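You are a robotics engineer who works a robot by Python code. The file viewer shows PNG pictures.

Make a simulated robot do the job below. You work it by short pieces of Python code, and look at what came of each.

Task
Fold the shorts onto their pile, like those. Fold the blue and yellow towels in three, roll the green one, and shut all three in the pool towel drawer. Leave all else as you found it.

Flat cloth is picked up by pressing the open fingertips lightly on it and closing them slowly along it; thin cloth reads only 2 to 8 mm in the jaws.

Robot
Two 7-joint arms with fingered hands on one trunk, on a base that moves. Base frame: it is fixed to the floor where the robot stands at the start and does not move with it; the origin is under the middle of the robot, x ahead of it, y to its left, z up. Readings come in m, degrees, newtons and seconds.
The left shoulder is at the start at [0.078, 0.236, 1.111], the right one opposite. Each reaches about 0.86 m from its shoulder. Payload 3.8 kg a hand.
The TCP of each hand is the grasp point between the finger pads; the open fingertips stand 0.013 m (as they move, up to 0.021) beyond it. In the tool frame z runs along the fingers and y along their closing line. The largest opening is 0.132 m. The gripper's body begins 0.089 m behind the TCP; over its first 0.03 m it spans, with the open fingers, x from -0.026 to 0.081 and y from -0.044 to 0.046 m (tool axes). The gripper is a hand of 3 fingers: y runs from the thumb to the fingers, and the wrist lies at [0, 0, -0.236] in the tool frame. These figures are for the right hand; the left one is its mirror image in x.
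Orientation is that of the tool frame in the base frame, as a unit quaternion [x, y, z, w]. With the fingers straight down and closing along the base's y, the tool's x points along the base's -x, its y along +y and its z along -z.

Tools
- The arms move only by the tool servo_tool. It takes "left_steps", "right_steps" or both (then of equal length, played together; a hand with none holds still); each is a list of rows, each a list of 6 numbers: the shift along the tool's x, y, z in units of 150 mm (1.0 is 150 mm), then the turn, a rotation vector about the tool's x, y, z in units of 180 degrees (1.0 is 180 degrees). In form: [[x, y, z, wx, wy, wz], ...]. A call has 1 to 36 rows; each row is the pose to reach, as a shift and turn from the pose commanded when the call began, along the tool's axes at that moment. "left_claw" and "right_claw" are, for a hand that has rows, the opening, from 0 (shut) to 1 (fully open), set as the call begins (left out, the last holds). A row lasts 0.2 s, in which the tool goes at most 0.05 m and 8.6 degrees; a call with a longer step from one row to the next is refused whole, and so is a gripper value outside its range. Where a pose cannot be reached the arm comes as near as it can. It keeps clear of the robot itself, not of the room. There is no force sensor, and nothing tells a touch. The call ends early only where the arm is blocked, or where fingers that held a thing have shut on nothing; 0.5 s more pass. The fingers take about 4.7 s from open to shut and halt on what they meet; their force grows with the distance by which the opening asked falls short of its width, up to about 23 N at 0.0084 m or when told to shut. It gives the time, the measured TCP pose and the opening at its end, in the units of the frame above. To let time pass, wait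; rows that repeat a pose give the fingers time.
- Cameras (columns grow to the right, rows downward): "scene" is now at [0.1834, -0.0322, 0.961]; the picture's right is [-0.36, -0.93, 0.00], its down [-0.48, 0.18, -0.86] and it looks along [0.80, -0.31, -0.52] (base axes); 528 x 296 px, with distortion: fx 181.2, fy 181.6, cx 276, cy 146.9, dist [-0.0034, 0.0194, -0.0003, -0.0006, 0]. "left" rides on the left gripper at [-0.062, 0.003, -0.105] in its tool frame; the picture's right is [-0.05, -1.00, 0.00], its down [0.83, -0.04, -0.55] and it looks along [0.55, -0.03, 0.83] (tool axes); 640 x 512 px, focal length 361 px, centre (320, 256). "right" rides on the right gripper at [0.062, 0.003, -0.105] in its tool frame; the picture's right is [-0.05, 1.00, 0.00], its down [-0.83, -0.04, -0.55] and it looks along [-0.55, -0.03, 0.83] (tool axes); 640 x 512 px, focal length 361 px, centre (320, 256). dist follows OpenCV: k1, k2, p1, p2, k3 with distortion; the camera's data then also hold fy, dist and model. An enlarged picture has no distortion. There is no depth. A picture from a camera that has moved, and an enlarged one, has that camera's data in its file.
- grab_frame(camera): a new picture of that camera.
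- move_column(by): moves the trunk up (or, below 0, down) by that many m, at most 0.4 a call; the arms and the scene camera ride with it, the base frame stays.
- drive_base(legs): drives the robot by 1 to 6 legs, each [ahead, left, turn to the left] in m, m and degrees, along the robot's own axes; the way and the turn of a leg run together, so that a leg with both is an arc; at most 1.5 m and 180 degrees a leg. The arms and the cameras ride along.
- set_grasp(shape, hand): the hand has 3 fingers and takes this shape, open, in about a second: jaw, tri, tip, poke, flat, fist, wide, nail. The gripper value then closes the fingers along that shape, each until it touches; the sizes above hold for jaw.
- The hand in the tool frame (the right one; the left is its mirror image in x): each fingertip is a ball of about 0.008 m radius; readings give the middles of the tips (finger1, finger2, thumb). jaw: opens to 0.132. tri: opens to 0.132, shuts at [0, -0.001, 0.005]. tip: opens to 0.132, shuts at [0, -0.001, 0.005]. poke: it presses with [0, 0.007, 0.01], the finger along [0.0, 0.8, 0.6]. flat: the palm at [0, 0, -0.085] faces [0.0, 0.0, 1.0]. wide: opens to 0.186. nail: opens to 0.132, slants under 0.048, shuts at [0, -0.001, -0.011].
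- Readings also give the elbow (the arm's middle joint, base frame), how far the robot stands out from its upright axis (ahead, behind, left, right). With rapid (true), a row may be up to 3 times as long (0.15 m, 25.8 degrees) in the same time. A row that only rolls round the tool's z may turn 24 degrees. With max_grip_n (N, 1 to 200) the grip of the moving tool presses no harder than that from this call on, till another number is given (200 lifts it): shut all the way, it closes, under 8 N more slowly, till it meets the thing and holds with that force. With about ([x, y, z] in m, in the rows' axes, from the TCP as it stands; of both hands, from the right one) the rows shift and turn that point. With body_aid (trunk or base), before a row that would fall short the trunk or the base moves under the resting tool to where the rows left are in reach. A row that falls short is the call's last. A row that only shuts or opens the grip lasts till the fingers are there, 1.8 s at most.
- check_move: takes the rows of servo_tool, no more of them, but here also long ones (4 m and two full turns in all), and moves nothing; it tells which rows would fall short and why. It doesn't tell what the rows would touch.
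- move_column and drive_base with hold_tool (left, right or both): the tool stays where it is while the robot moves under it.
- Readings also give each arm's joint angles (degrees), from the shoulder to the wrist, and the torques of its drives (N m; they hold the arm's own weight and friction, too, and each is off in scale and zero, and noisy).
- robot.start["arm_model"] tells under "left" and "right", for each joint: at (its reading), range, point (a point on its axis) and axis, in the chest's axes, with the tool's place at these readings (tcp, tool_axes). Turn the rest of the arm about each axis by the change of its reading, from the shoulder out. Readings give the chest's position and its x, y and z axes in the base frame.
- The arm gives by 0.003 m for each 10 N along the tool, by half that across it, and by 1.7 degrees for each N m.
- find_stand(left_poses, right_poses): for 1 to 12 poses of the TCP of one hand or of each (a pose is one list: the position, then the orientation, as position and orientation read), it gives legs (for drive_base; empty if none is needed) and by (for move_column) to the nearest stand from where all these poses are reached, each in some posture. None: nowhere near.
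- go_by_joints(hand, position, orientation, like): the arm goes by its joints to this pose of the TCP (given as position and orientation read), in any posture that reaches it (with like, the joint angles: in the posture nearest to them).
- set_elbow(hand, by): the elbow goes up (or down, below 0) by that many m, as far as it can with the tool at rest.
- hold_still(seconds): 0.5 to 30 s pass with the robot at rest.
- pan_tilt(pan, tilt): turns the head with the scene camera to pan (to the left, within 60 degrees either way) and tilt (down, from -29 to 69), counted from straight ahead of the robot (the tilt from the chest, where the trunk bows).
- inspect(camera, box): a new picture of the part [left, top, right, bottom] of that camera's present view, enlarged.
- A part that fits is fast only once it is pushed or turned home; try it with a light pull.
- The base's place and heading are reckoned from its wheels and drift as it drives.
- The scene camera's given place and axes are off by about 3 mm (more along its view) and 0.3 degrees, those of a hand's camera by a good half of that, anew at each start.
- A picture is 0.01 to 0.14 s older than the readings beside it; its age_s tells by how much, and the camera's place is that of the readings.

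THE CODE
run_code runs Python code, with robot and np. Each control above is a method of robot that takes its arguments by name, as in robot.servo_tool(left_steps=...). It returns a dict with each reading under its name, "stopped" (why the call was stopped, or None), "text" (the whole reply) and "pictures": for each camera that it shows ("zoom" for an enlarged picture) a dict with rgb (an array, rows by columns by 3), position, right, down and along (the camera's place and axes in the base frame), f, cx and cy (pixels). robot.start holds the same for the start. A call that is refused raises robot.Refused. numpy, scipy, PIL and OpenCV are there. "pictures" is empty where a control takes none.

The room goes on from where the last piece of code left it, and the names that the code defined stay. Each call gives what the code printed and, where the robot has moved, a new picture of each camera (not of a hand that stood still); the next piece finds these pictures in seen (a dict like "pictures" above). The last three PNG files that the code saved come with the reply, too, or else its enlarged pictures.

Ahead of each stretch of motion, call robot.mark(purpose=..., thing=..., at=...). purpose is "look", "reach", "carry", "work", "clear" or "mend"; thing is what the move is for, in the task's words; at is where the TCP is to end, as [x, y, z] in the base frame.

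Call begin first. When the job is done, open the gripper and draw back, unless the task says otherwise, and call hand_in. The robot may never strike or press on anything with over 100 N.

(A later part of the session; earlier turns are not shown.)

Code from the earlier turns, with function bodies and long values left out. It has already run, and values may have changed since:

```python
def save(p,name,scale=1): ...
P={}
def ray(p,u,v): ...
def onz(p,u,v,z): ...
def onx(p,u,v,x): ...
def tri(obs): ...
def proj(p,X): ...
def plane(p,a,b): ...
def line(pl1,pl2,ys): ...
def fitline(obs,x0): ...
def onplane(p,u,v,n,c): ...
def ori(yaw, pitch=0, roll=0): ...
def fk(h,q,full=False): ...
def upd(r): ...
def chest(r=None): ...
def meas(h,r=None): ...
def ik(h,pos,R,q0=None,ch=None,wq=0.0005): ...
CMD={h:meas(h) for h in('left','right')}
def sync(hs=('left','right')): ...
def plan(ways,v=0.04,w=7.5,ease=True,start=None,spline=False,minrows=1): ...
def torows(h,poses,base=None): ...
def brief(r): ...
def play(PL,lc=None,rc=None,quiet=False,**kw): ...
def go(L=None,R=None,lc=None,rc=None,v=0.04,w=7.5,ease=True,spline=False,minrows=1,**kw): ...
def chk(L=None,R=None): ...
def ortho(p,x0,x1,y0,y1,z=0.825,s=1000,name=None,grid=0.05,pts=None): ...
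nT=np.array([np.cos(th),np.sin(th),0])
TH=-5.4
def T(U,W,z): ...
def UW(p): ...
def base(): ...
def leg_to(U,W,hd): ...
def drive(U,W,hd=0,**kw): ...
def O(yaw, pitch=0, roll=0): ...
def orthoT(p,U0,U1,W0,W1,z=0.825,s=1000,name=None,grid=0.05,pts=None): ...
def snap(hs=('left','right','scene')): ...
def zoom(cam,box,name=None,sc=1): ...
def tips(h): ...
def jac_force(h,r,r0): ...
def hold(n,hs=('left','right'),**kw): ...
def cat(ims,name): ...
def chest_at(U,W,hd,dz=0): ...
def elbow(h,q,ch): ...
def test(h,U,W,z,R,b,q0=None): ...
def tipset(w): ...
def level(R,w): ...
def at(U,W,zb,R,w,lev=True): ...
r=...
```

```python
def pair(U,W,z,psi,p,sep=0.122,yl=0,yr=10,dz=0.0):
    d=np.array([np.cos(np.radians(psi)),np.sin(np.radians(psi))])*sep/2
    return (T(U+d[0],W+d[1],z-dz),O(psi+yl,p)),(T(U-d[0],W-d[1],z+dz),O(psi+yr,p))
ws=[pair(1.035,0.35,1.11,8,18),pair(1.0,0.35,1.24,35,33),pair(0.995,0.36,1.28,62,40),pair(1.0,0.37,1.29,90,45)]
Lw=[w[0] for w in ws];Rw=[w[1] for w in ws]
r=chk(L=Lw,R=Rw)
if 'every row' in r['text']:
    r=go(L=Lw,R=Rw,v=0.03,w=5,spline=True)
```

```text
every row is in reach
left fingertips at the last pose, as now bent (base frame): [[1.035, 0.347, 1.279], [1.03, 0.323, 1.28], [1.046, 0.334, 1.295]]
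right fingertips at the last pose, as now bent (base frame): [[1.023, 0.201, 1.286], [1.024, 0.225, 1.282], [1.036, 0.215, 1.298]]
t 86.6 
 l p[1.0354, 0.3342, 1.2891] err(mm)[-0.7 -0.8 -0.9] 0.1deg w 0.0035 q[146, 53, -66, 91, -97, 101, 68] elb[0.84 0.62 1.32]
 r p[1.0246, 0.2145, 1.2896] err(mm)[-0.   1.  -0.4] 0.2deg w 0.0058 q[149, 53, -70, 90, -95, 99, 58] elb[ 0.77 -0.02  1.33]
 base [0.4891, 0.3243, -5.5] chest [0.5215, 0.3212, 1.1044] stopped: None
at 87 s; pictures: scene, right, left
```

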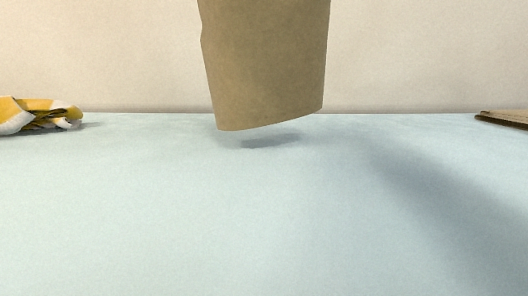

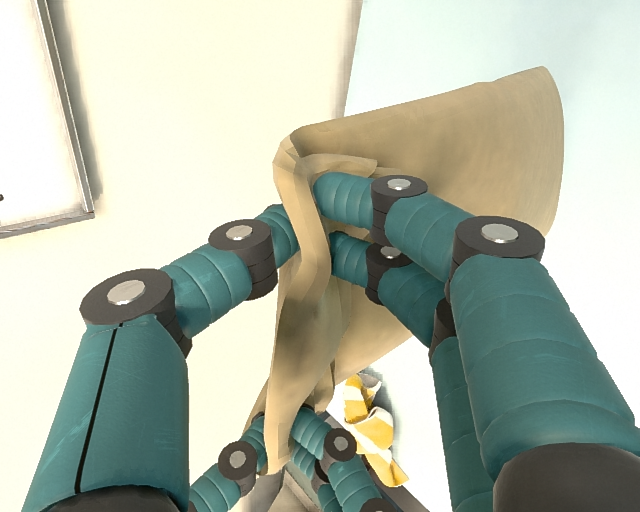

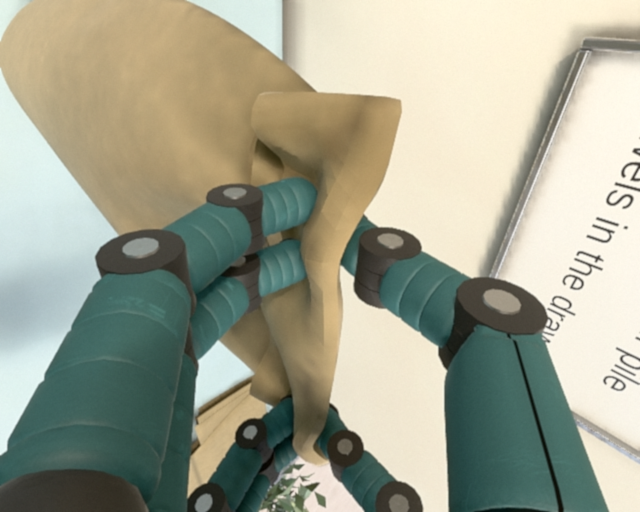

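```python
snap(); Pl,Pr=P['left'],P['right']; Ps=P['scene']
z=zoom('scene',[150,20,390,155],'b.png',2)
upd(robot.pan_tilt(pan=0,tilt=0)); snap(['scene']); save(P['scene'],'a.png',2)
for q in [(540,67),(562,120),(563,190),(555,232)]: print('R',UW(onz(Pr,*q,0.88)))
for q in [(0,55),(15,10),(190,0)]: print('L',UW(onz(Pl,*q,0.88)))
print(UW(tri([(Pr,540,67),(Ps,323,108)])[0]))
```

```text
R [1.0725 0.2658 0.88  ]
R [1.0285 0.311  0.88  ]
R [0.9945 0.3811 0.88  ]
R [0.9804 0.4307 0.88  ]
L [0.9852 0.4436 0.88  ]
L [1.0089 0.4795 0.88  ]
L [1.1856 0.4973 0.88  ]
[1.0653 0.2618 0.9016]
at 90 s; pictures: scene, b.png, a.png
```

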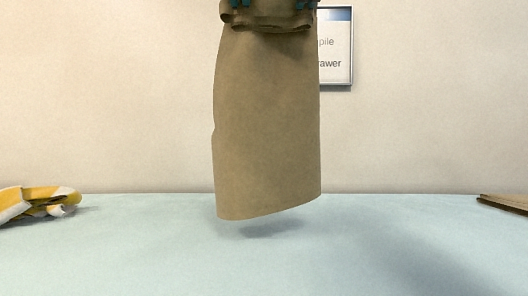

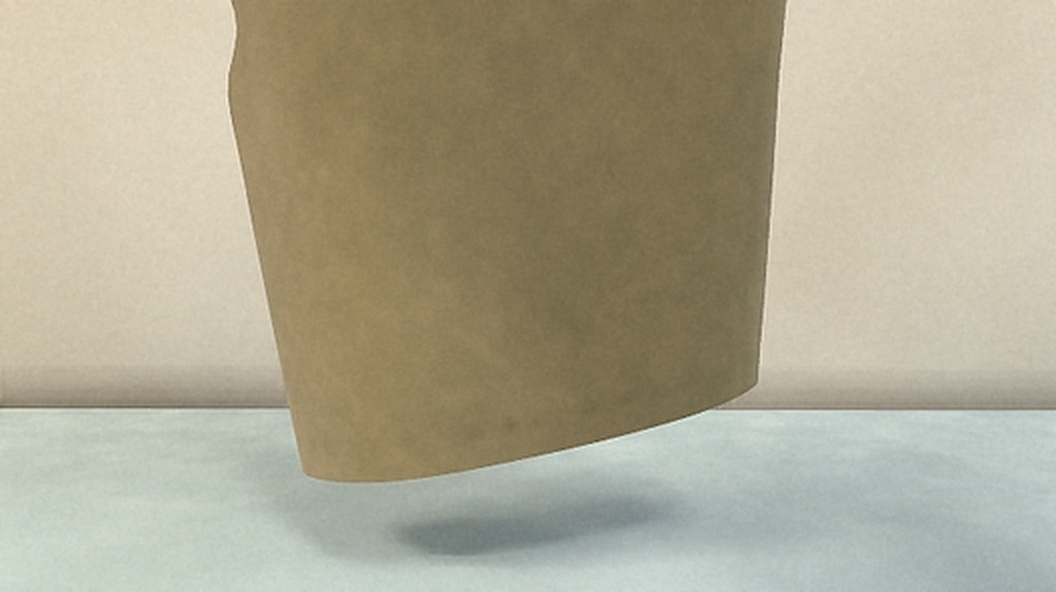

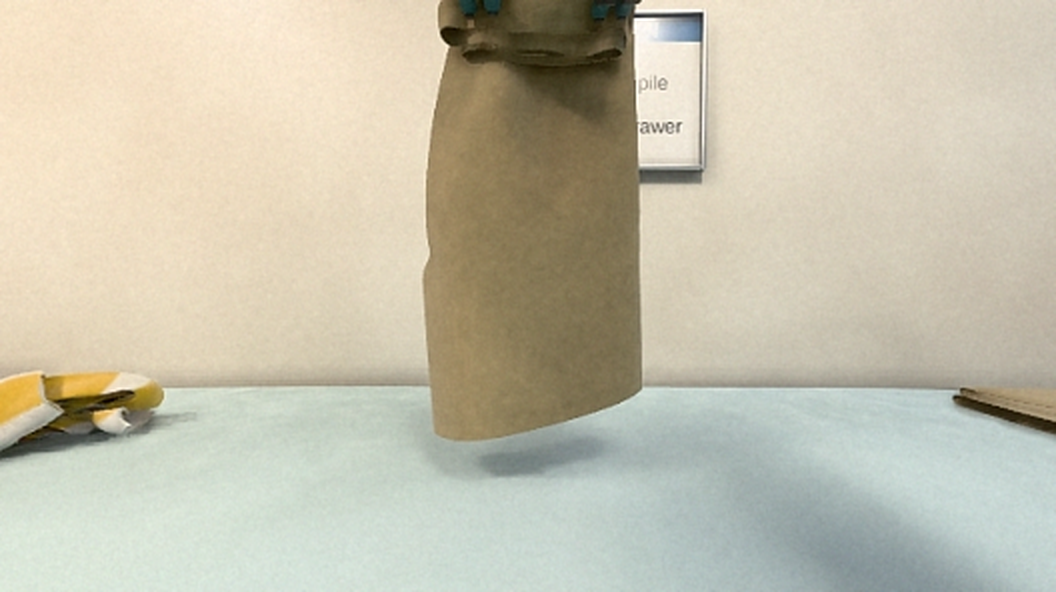

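```python
robot.mark(purpose='carry',thing='shorts to their pile',at=list(T(1.0,-0.44,1.29)))
r=drive(0.457,-0.47)
print(UW(CMD['left'][0]),UW(CMD['right'][0]))
snap(); z=zoom('scene',[170,150,400,279],'a.png',2)
orthoT(P['scene'],0.85,1.45,-0.8,-0.15,z=0.845,s=1300,name='b.png')
```

```text
leg [ 0.001 -0.839  0.1  ] took 11.4 now UW [ 0.4619 -0.3863] hd 0.4 stopped in leg 1: the robot was blocked (the scanner: something stands in the base's way); the commanded pose is now the measured one chest [0.4528, -0.4303, 1.1043]
[ 1.0024 -0.3187  1.2882] [ 1.003  -0.4377  1.2894]
at 102 s; pictures: scene, right, left, a.png, b.png
```

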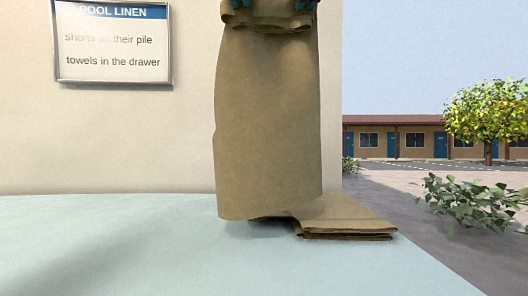

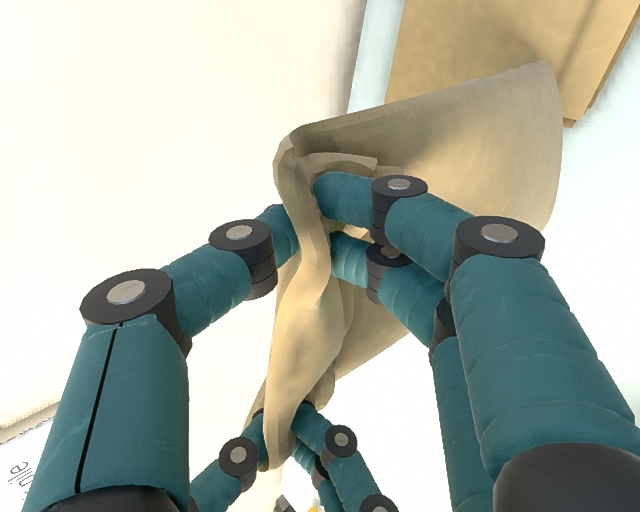

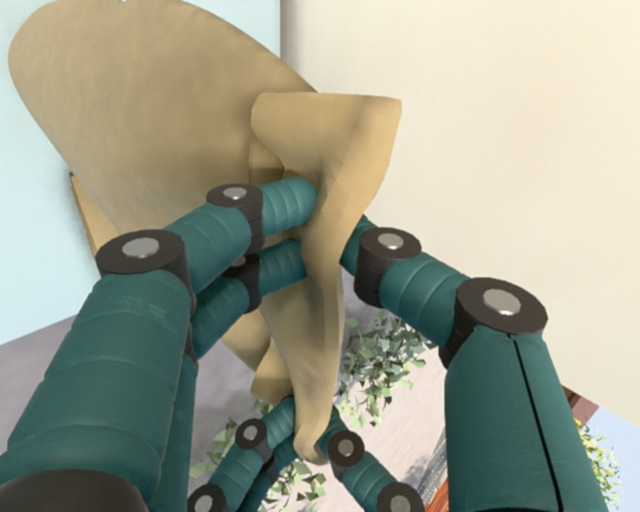

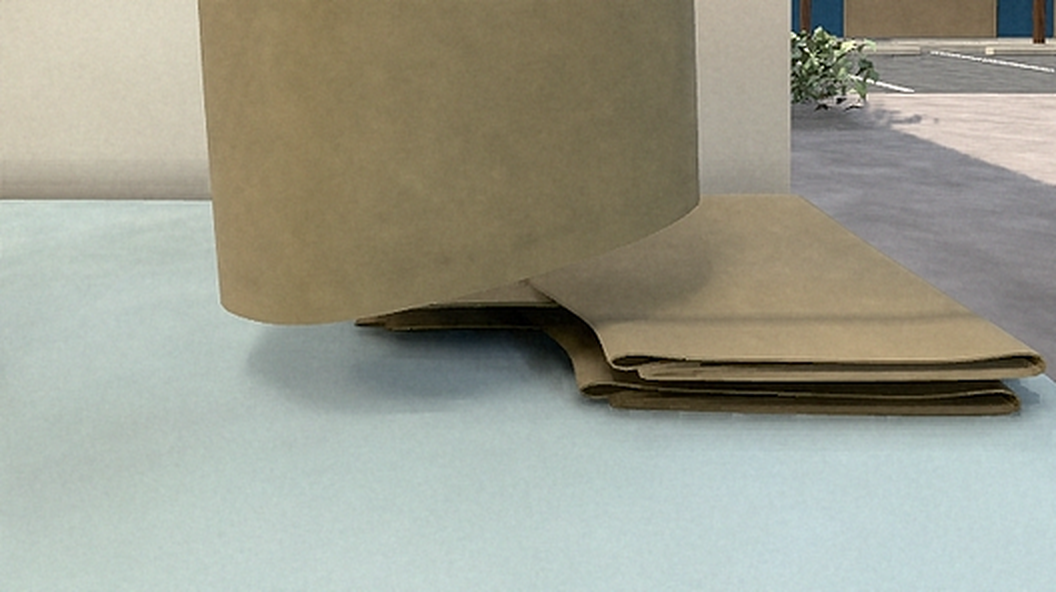

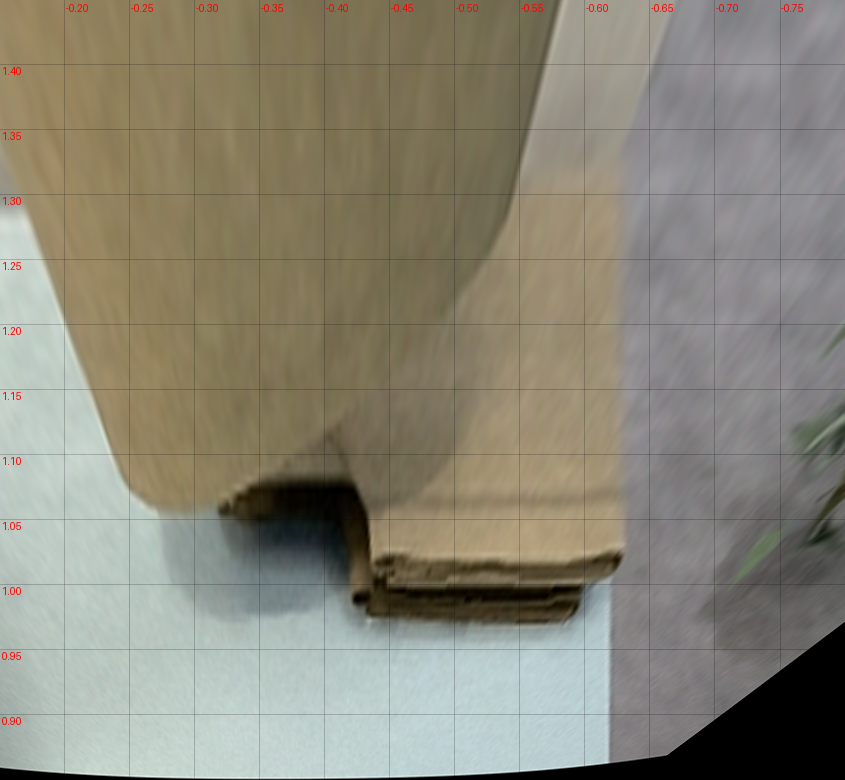

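```python
b=(0.462,-0.386,-7)
Wc=-0.525
path=[(1.085,Wc+0.03,1.275,47),(1.125,Wc+0.028,1.25,52),(1.18,Wc+0.02,1.21,58),(1.245,Wc+0.01,1.145,65),(1.295,Wc+0.003,1.075,70),(1.30,Wc,1.04,70),(1.26,Wc,1.02,55),(1.19,Wc,0.97,35),(1.135,Wc,0.905,18),(1.115,Wc,0.868,10)]
for U,W,z,p in path:
    l,rr=pair(U,W,z,90,p)
    ch=chest_at(*b); print(U,z,ik('left',l[0],l[1],None,ch),ik('right',rr[0],rr[1],None,ch))
print('wall',UW(onz(P['s4'],250,76,0)),UW(onz(P['s4'],350,82.5,0)))
```

```text
1.085 1.275 (array([ 145.,   41.,  -72.,   71., -106.,   96.,   66.]), 0.0) (array([141.,  56., -71.,  80., -99.,  86.,  40.]), 0.0)
1.125 1.25 (array([ 141.,   41.,  -75.,   73., -112.,   90.,   67.]), 0.0) (array([ 137.,   55.,  -73.,   80., -105.,   77.,   41.]), 0.0)
1.18 1.21 (array([ 136.,   39.,  -78.,   70., -121.,   80.,   69.]), 0.0) (array([ 131.,   54.,  -77.,   78., -114.,   66.,   44.]), 0.0)
1.245 1.145 (array([ 129.,   34.,  -83.,   63., -133.,   68.,   75.]), 0.0) (array([ 123.,   49.,  -80.,   72., -127.,   52.,   50.]), 0.0)
1.295 1.075 (array([ 122.,   26.,  -88.,   50., -143.,   57.,   80.]), 0.0) (array([ 116.,   43.,  -82.,   61., -140.,   40.,   56.]), 0.0)
1.3 1.04 (array([ 119.,   24.,  -90.,   47., -145.,   54.,   83.]), 0.0) (array([ 112.,   41.,  -82.,   59., -144.,   37.,   59.]), 0.0)
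1.26 1.02 (array([ 120.,   27.,  -85.,   52., -129.,   62.,   72.]), 0.0) (array([ 116.,   44.,  -83.,   64., -121.,   48.,   44.]), 0.0)
1.19 0.97 (array([ 119.,   28.,  -80.,   57., -113.,   74.,   65.]), 0.0) (array([ 115.,   46.,  -80.,   68., -105.,   63.,   35.]), 0.0)
1.135 0.905 (array([ 115.,   26.,  -77.,   55., -102.,   81.,   61.]), 0.0) (array([111.,  44., -79.,  66., -96.,  74.,  30.]), 0.0)
1.115 0.868 (array([112.,  23., -76.,  49., -98.,  83.,  57.]), 0.0) (array([109.,  41., -79.,  61., -92.,  78.,  27.]), 0.0)
wall [1.4211 0.3436 0.    ] [ 1.4136 -0.4531  0.    ]
at 102 s; pictures: none, as the robot has not moved
```

```python
r=upd(robot.drive_base(legs=[[0,0,-7.4]])); sync(); print(r['stopped'],UW(base()[:2]),base()[2]-TH)
ws=[pair(1.055,Wc+0.03,1.285,90,46,dz=-0.003),pair(1.085,Wc+0.03,1.262,90,48,dz=-0.003),pair(1.13,Wc+0.028,1.238,90,52,dz=-0.003),pair(1.18,Wc+0.02,1.205,90,58,dz=-0.002)]
Lw=[w[0] for w in ws];Rw=[w[1] for w in ws]
r=chk(L=Lw,R=Rw)
if 'every row' in r['text']:
    robot.mark(purpose='work',thing='shorts, lay the legs on the pile',at=list(Lw[-1][0]))
    r=go(L=Lw,R=Rw,v=0.018,w=5,spline=True)
    z=zoom('scene',[170,140,400,269],'a.png',2)
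```

```text
None [ 0.4597 -0.3849] -6.5
every row is in reach
left fingertips at the last pose, as now bent (base frame): [[1.135, -0.542, 1.197], [1.13, -0.565, 1.198], [1.142, -0.554, 1.214]]
right fingertips at the last pose, as now bent (base frame): [[1.121, -0.688, 1.199], [1.122, -0.664, 1.196], [1.131, -0.674, 1.212]]
t 108.7 
 l p[1.1317, -0.5552, 1.2074] err(mm)[-1.3 -2.1  0.4] 0.3deg w 0.0035 q[136, 37, -78, 68, -121, 80, 68] elb[ 0.83 -0.26  1.26]
 r p[1.1213, -0.6747, 1.2037] err(mm)[-0.2 -0.2  0.7] 0.1deg w 0.0058 q[130, 54, -75, 78, -115, 66, 44] elb[ 0.7  -0.84  1.25]
 base [0.4214, -0.4265, -11.9] chest [0.4523, -0.4341, 1.104] stopped: None
at 109 s; pictures: scene, right, left, a.png
```

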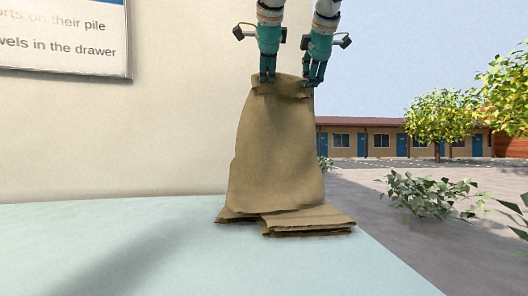

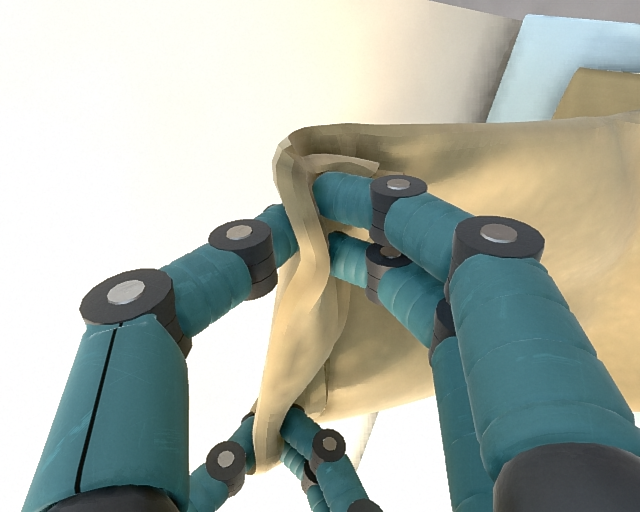

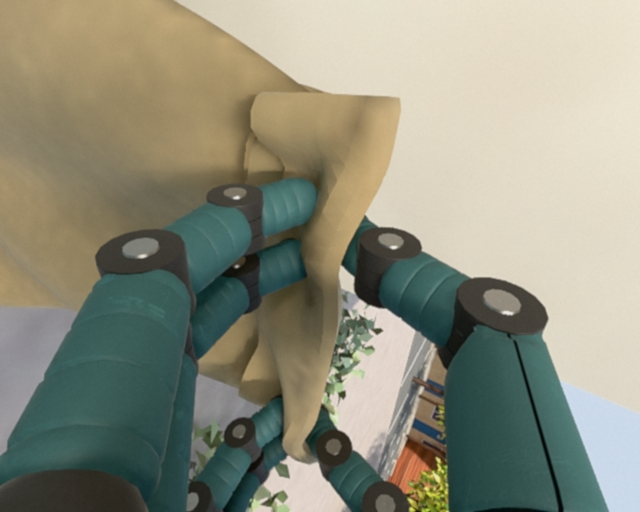

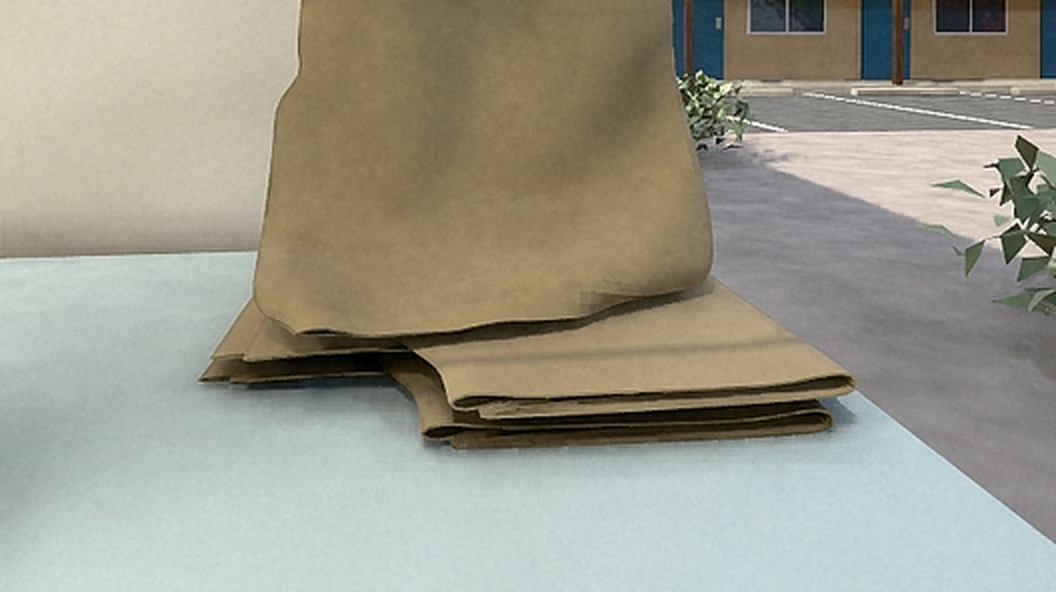

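```python
snap(); z=zoom('scene',[275,175,355,220],'a.png',2)
z=zoom('scene',[190,150,380,257]); orthoT(z,0.95,1.4,-0.7,-0.25,z=0.85,s=1800,name='b.png')
z=zoom('right',[460,0,640,200],'c.png',1.4)
```

```text
at 109 s; pictures: a.png, b.png, c.png
```

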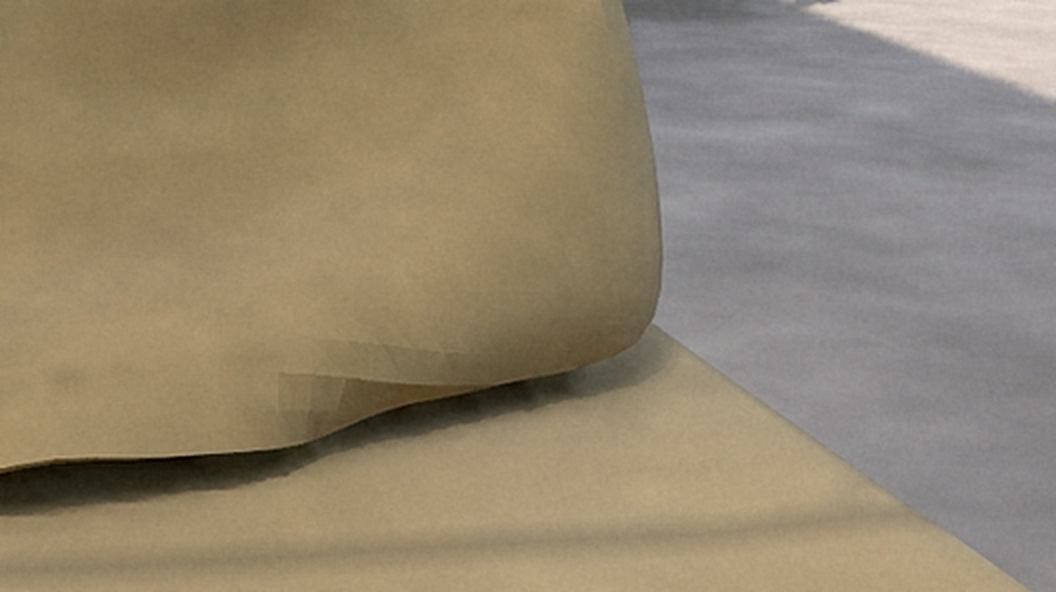

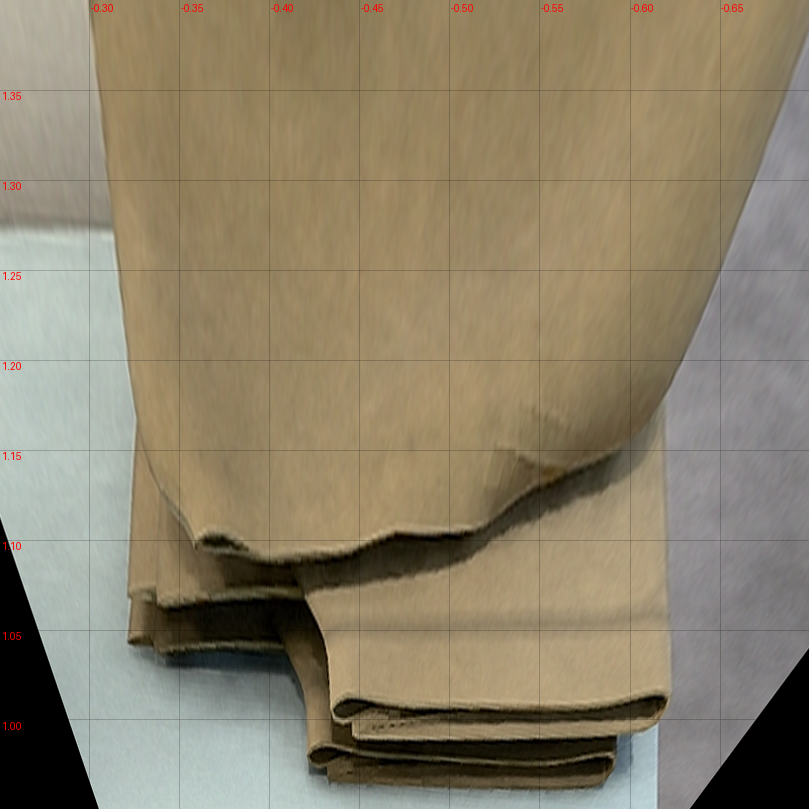

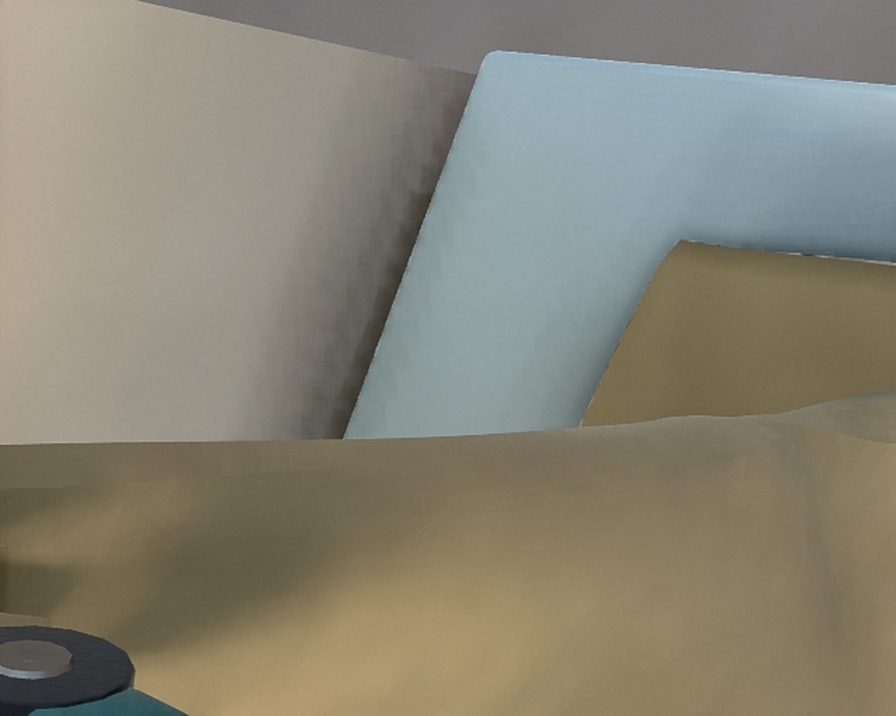

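```python
ws=[pair(1.10,Wc+0.025,1.262,90,50,dz=-0.003),pair(1.04,Wc+0.025,1.29,87,45,dz=-0.003,yl=6,yr=2),pair(0.965,Wc+0.025,1.285,82,42,dz=-0.003,yl=12,yr=-5)]
Lw=[w[0] for w in ws];Rw=[w[1] for w in ws]
r=chk(L=Lw,R=Rw)
if 'every row' in r['text']:
    robot.mark(purpose='mend',thing='shorts, free the tucked hem corner',at=list(Lw[-1][0]))
    r=go(L=Lw,R=Rw,v=0.02,w=5,spline=True)
    z=zoom('scene',[170,140,400,269],'a.png',2)
```

```text
every row is in reach
left fingertips at the last pose, as now bent (base frame): [[0.926, -0.518, 1.278], [0.923, -0.542, 1.28], [0.938, -0.53, 1.292]]
right fingertips at the last pose, as now bent (base frame): [[0.895, -0.659, 1.275], [0.902, -0.636, 1.278], [0.91, -0.652, 1.288]]
t 112.6 
 l p[0.9266, -0.5317, 1.2877] err(mm)[-1.2 -2.4 -0.3] 0.4deg w 0.0035 q[150, 41, -66, 82, -96, 108, 81] elb[ 0.79 -0.25  1.33]
 r p[0.9003, -0.6477, 1.2815] err(mm)[ 0.8  0.2 -0.5] 0.4deg w 0.0058 q[145, 66, -65, 99, -88, 98, 74] elb[ 0.62 -0.87  1.31]
 base [0.4214, -0.4265, -11.9] chest [0.4523, -0.4342, 1.1041] stopped: None
at 113 s; pictures: scene, right, left, a.png
```

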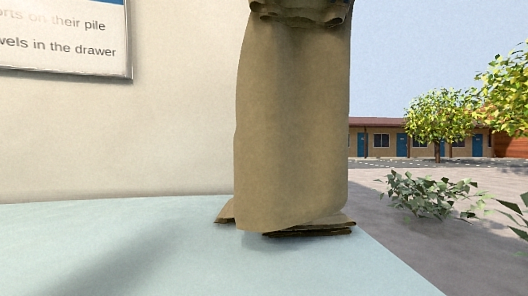

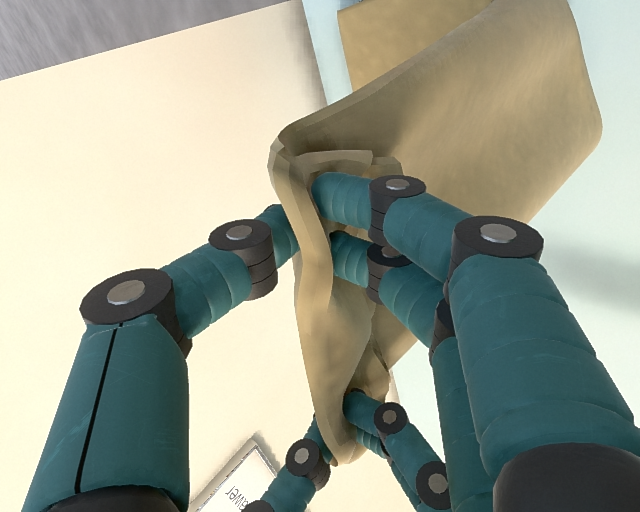

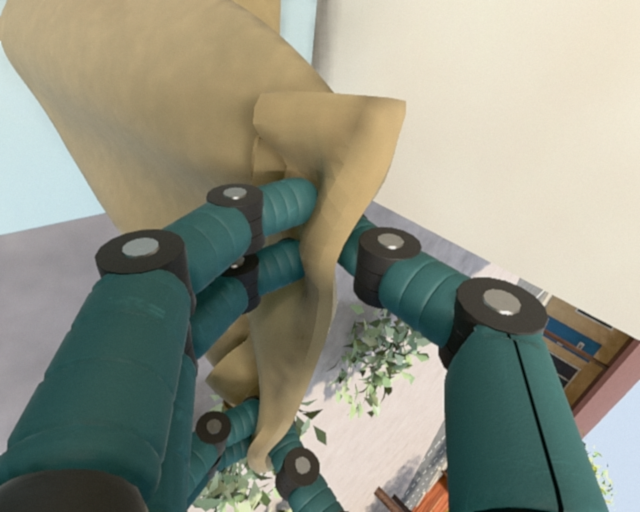

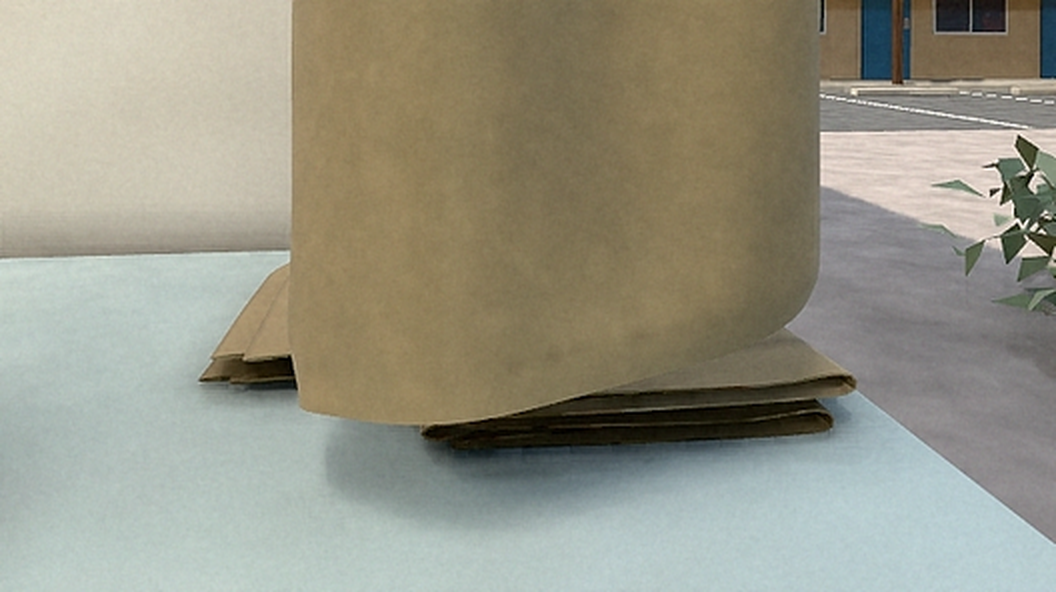

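```python
snap(); 
print(UW(tri([(P['right'],601,135),(P['scene'],262,231.5)])[0]), UW(tri([(P['left'],0,35),(P['scene'],240,230)])[0]))
z=zoom('scene',[280,180,370,240],'a.png',2); z=zoom('right',[380,0,640,208],'b.png',1.4)
for U in (0.95,1.0,1.05,1.1): print(U,UW(onplane(P['scene'],345,208,nT,U)),UW(onplane(P['scene'],310,223,nT,U)))
```

```text
[ 0.9469 -0.4242  0.8683] [ 0.9368 -0.4079  0.8836]
0.95 [ 0.95   -0.5659  0.9027] [ 0.95   -0.5024  0.8794]
1.0 [ 1.    -0.592  0.885] [ 1.     -0.5179  0.8579]
1.05 [ 1.05   -0.618   0.8674] [ 1.05   -0.5335  0.8364]
1.1 [ 1.1    -0.6441  0.8497] [ 1.1    -0.5491  0.8149]
at 115 s; pictures: a.png, b.png
```

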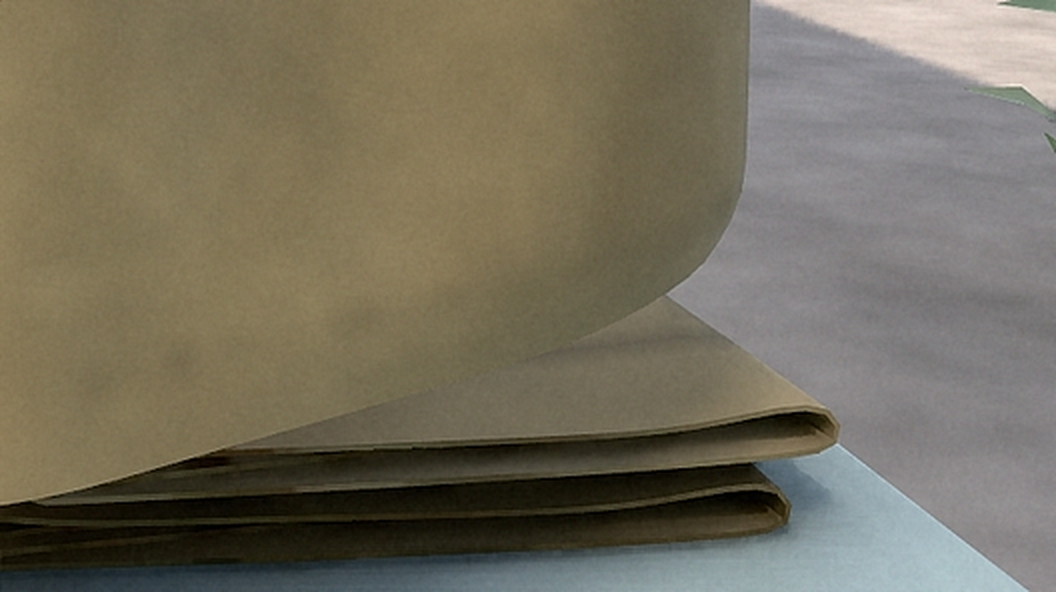

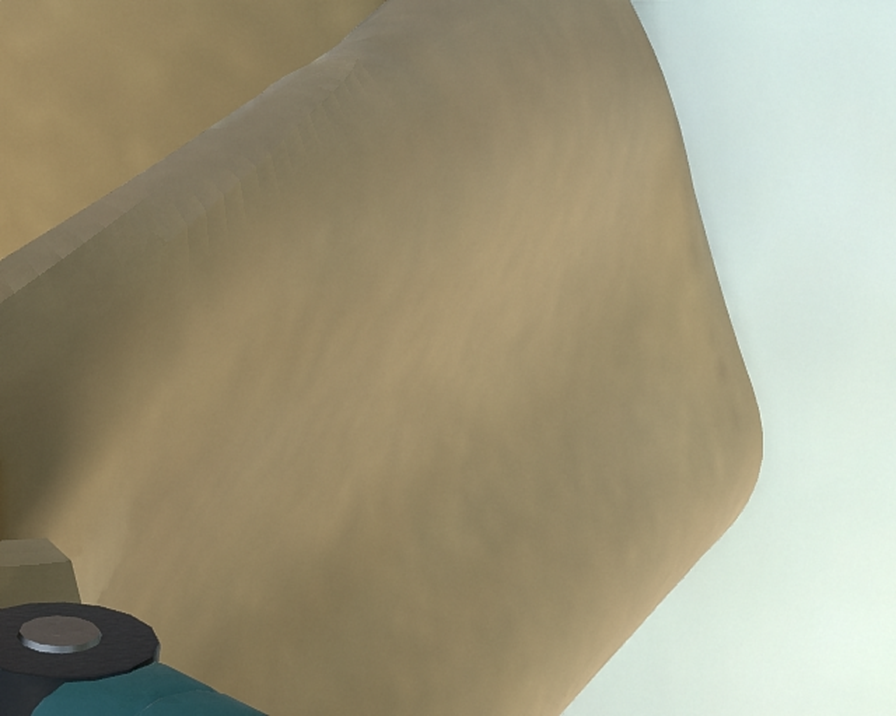

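```python
ws=[pair(0.90,Wc+0.035,1.275,86,48,dz=-0.003,yl=4,yr=4),pair(0.89,Wc+0.035,1.24,88,48,dz=-0.003,yl=0,yr=8),pair(0.95,Wc+0.035,1.20,90,48,dz=-0.002),pair(1.05,Wc+0.03,1.19,90,50,dz=-0.002),pair(1.13,Wc+0.02,1.20,90,54,dz=-0.002),pair(1.20,Wc+0.015,1.195,90,60,dz=-0.002)]
Lw=[w[0] for w in ws];Rw=[w[1] for w in ws]
r=chk(L=Lw,R=Rw)
if 'every row' in r['text']:
    robot.mark(purpose='work',thing='shorts, lay the legs on the pile',at=list(Lw[-1][0]))
    r=go(L=Lw[:4],R=Rw[:4],v=0.02,w=5,spline=True)
    z=zoom('scene',[170,160,400,289],'a.png',2)
```

```text
every row is in reach
left fingertips at the last pose, as now bent (base frame): [[1.155, -0.549, 1.187], [1.15, -0.572, 1.187], [1.161, -0.561, 1.204]]
right fingertips at the last pose, as now bent (base frame): [[1.141, -0.695, 1.19], [1.142, -0.671, 1.185], [1.15, -0.681, 1.203]]
t 118.2 
 l p[1.004, -0.533, 1.1926] err(mm)[-0.5 -2.1  0.6] 0.5deg w 0.0035 q[141, 46, -77, 94, -108, 94, 83] elb[ 0.82 -0.22  1.29]
 r p[0.993, -0.6528, 1.1885] err(mm)[-0.  -0.5  0.5] 0.2deg w 0.0058 q[132, 64, -71, 104, -106, 82, 55] elb[ 0.66 -0.88  1.26]
 base [0.4214, -0.4265, -11.9] chest [0.4523, -0.434, 1.1046] stopped: None
at 118 s; pictures: scene, right, left, a.png
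```

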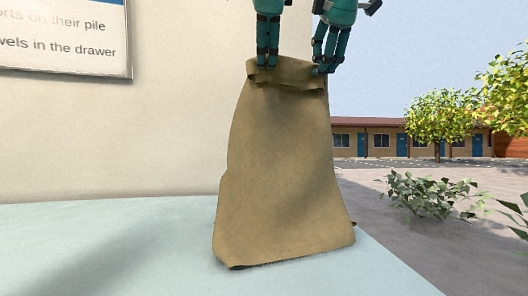

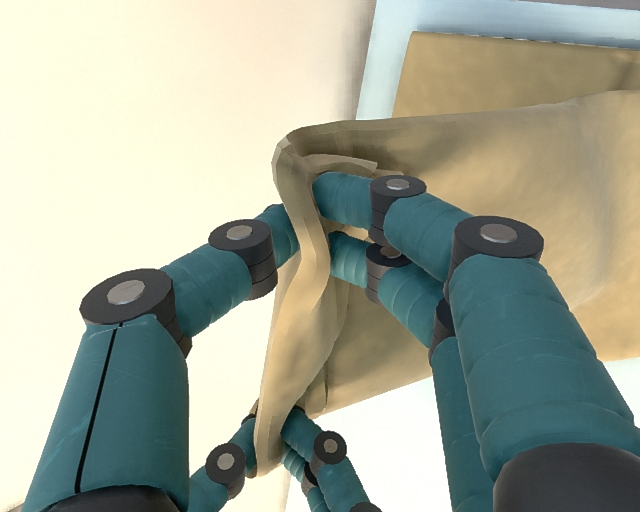

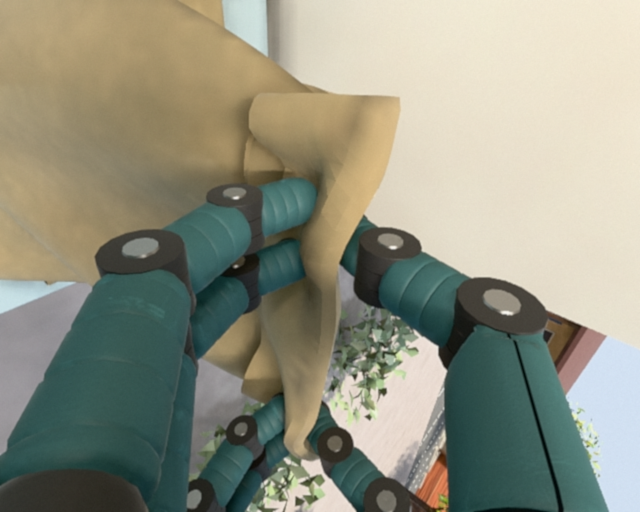

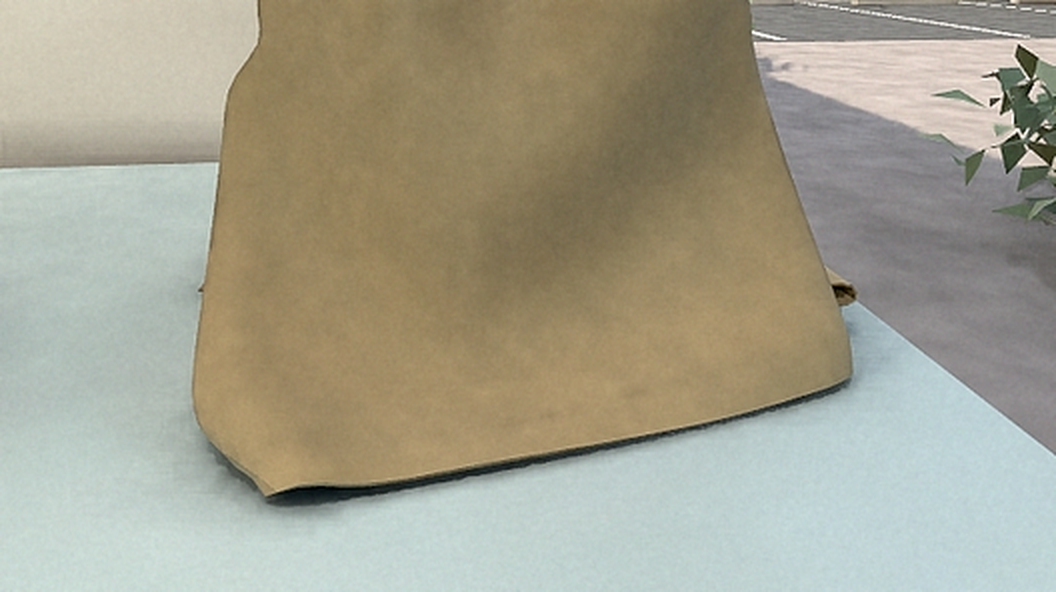

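```python
r=go(L=Lw[4:],R=Rw[4:],v=0.02,w=5,spline=True)
z=zoom('scene',[190,150,380,257],'a.png',2); orthoT(z,0.95,1.4,-0.7,-0.25,z=0.85,s=1800,name='b.png')
```

```text
t 122.6 
 l p[1.1516, -0.562, 1.1972] err(mm)[-0.8 -2.1  0.2] 0.3deg w 0.0035 q[136, 36, -82, 65, -122, 75, 70] elb[ 0.83 -0.27  1.26]
 r p[1.1406, -0.6815, 1.1924] err(mm)[-0.3 -0.1 -0.6] 0.2deg w 0.0058 q[127, 53, -74, 76, -118, 63, 43] elb[ 0.7  -0.83  1.23]
 base [0.4214, -0.4265, -11.9] chest [0.4522, -0.434, 1.1045] stopped: None
at 123 s; pictures: scene, right, left, a.png, b.png
```

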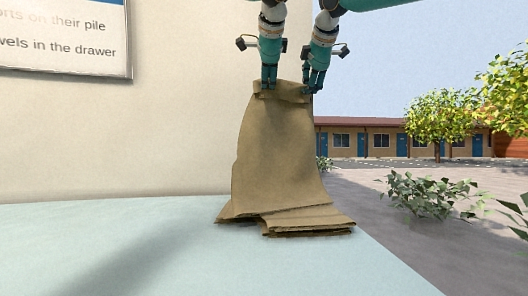

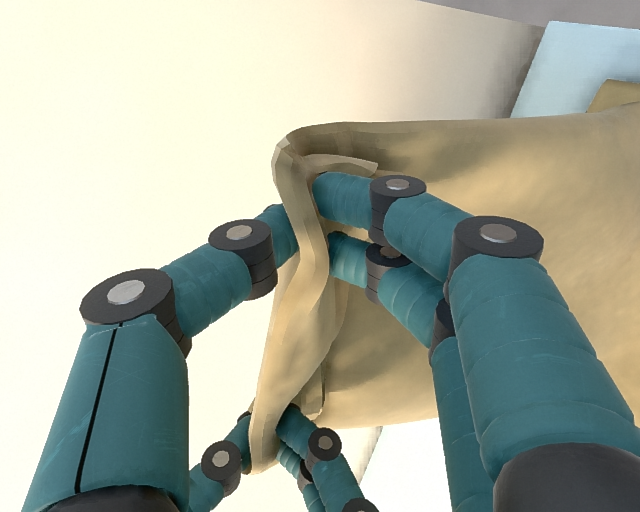

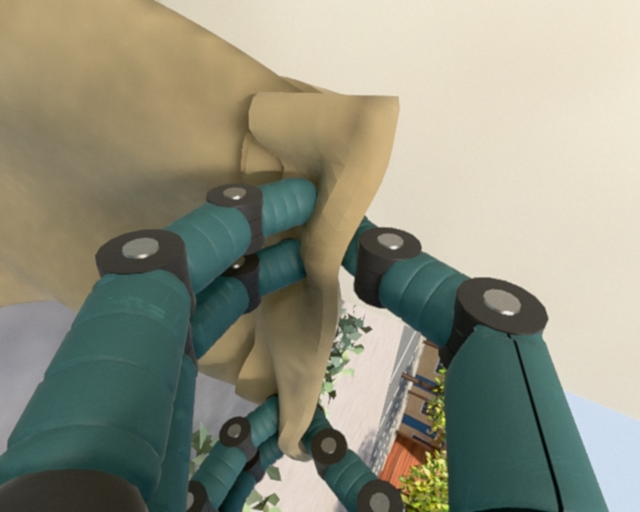

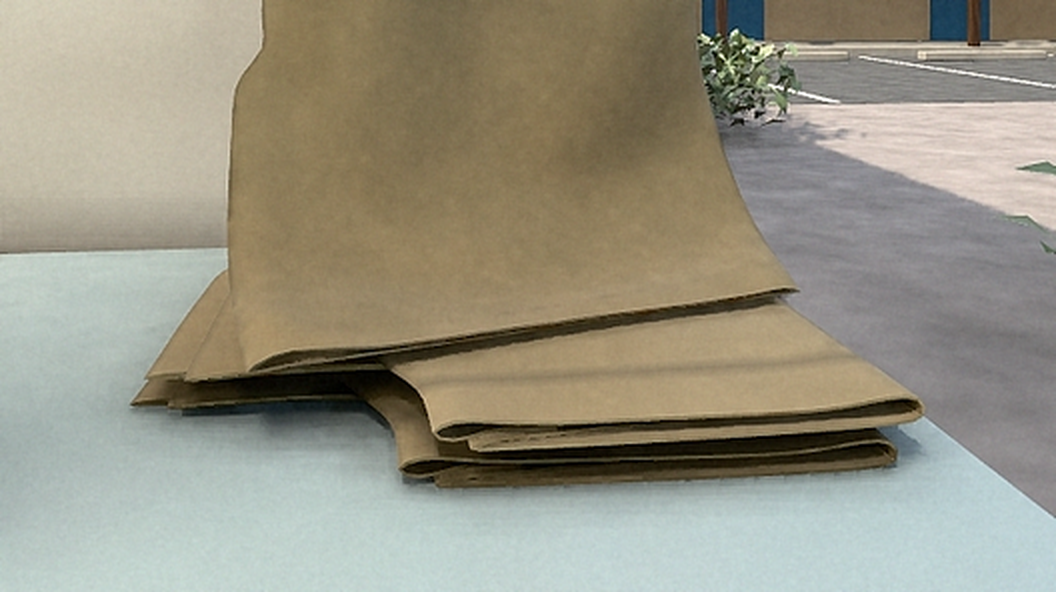

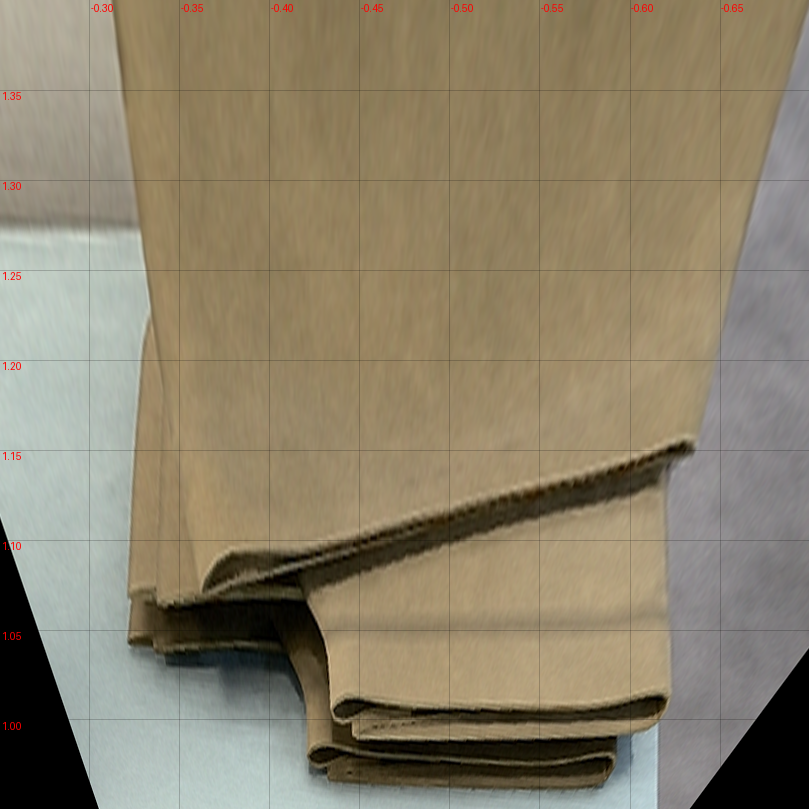

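```python
ws=[pair(1.25,Wc+0.01,1.145,88,65,dz=-0.007),pair(1.293,Wc+0.003,1.08,88,70,dz=-0.007),pair(1.297,Wc,1.04,89,68,dz=-0.004),pair(1.26,Wc,1.012,90,55),pair(1.195,Wc,0.965,90,35),pair(1.15,Wc,0.915,90,20)]
Lw=[w[0] for w in ws];Rw=[w[1] for w in ws]
r=chk(L=Lw,R=Rw)
if 'every row' in r['text']:
    robot.mark(purpose='work',thing='shorts, fold the waist over the legs on the pile',at=list(Lw[-1][0]))
    r=go(L=Lw,R=Rw,v=0.02,w=5,spline=True)
    z=zoom('scene',[190,150,380,257],'a.png',2)
```

```text
every row is in reach
left fingertips at the last pose, as now bent (base frame): [[1.097, -0.558, 0.907], [1.093, -0.582, 0.908], [1.112, -0.572, 0.915]]
right fingertips at the last pose, as now bent (base frame): [[1.088, -0.705, 0.912], [1.086, -0.681, 0.909], [1.103, -0.691, 0.917]]
t 129.1 
 l p[1.1007, -0.5713, 0.916] err(mm)[-0.5 -1.1  1. ] 0.2deg w 0.0032 q[116, 24, -78, 49, -102, 79, 58] elb[ 0.85 -0.31  1.13]
 r p[1.0897, -0.6921, 0.9157] err(mm)[-0.  -0.5  0.7] 0.2deg w 0.0058 q[112, 44, -78, 63, -97, 73, 29] elb[ 0.74 -0.81  1.14]
 base [0.4214, -0.4265, -11.9] chest [0.4521, -0.4341, 1.1045] stopped: None
at 129 s; pictures: scene, right, left, a.png
```

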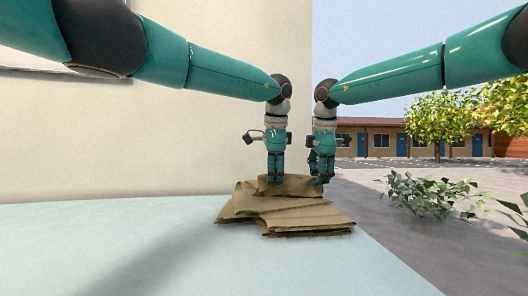

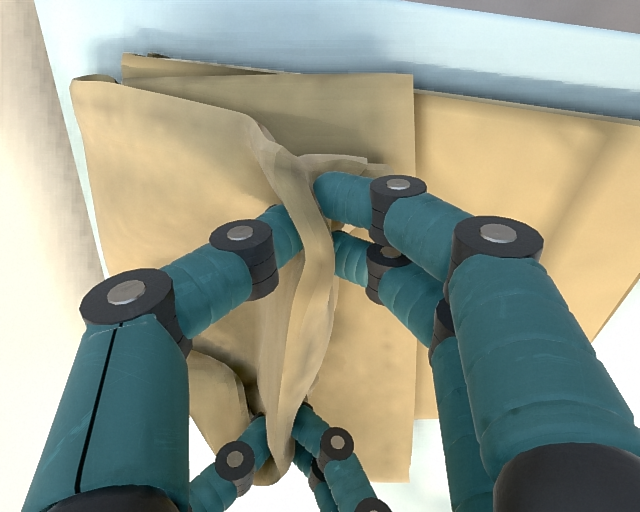

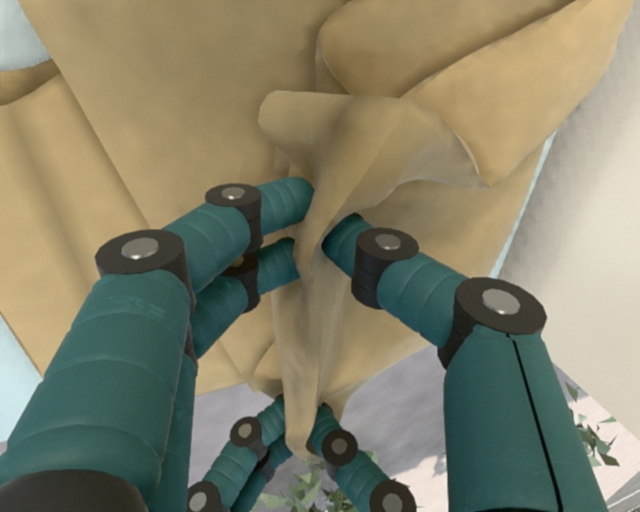

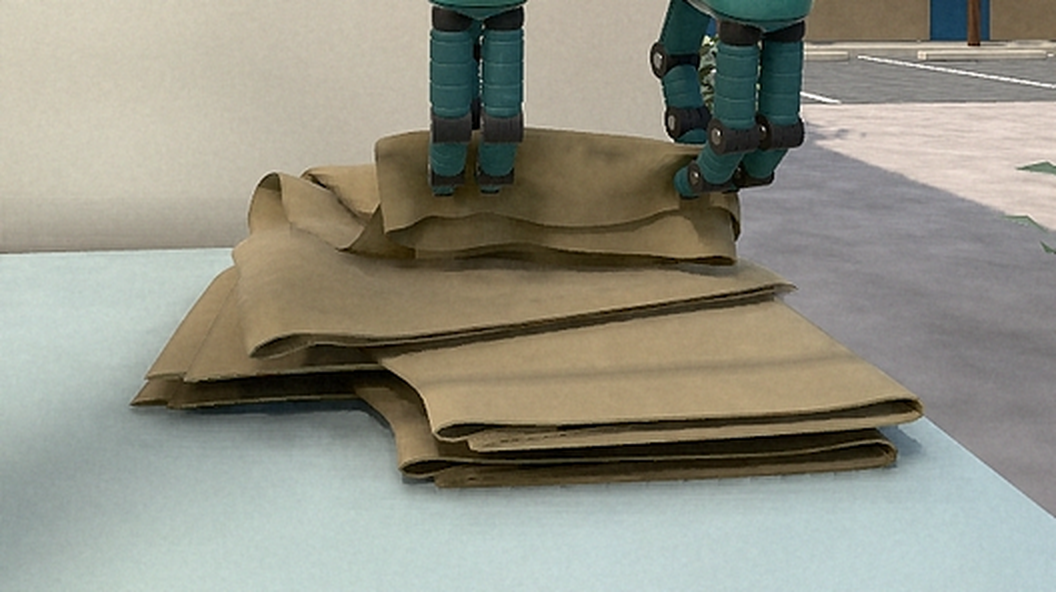

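```python
snap(); a=orthoT(P['left'],0.98,1.42,-0.68,-0.28,z=0.862,s=1500); b=orthoT(P['right'],0.98,1.42,-0.68,-0.28,z=0.862,s=1500); cat([a,b],'b.png')
z=zoom('scene',[215,165,295,210],'a.png',2); z=zoom('right',[140,320,440,512],'c.png',1.5)
```

```text
at 133 s; pictures: b.png, a.png, c.png
```

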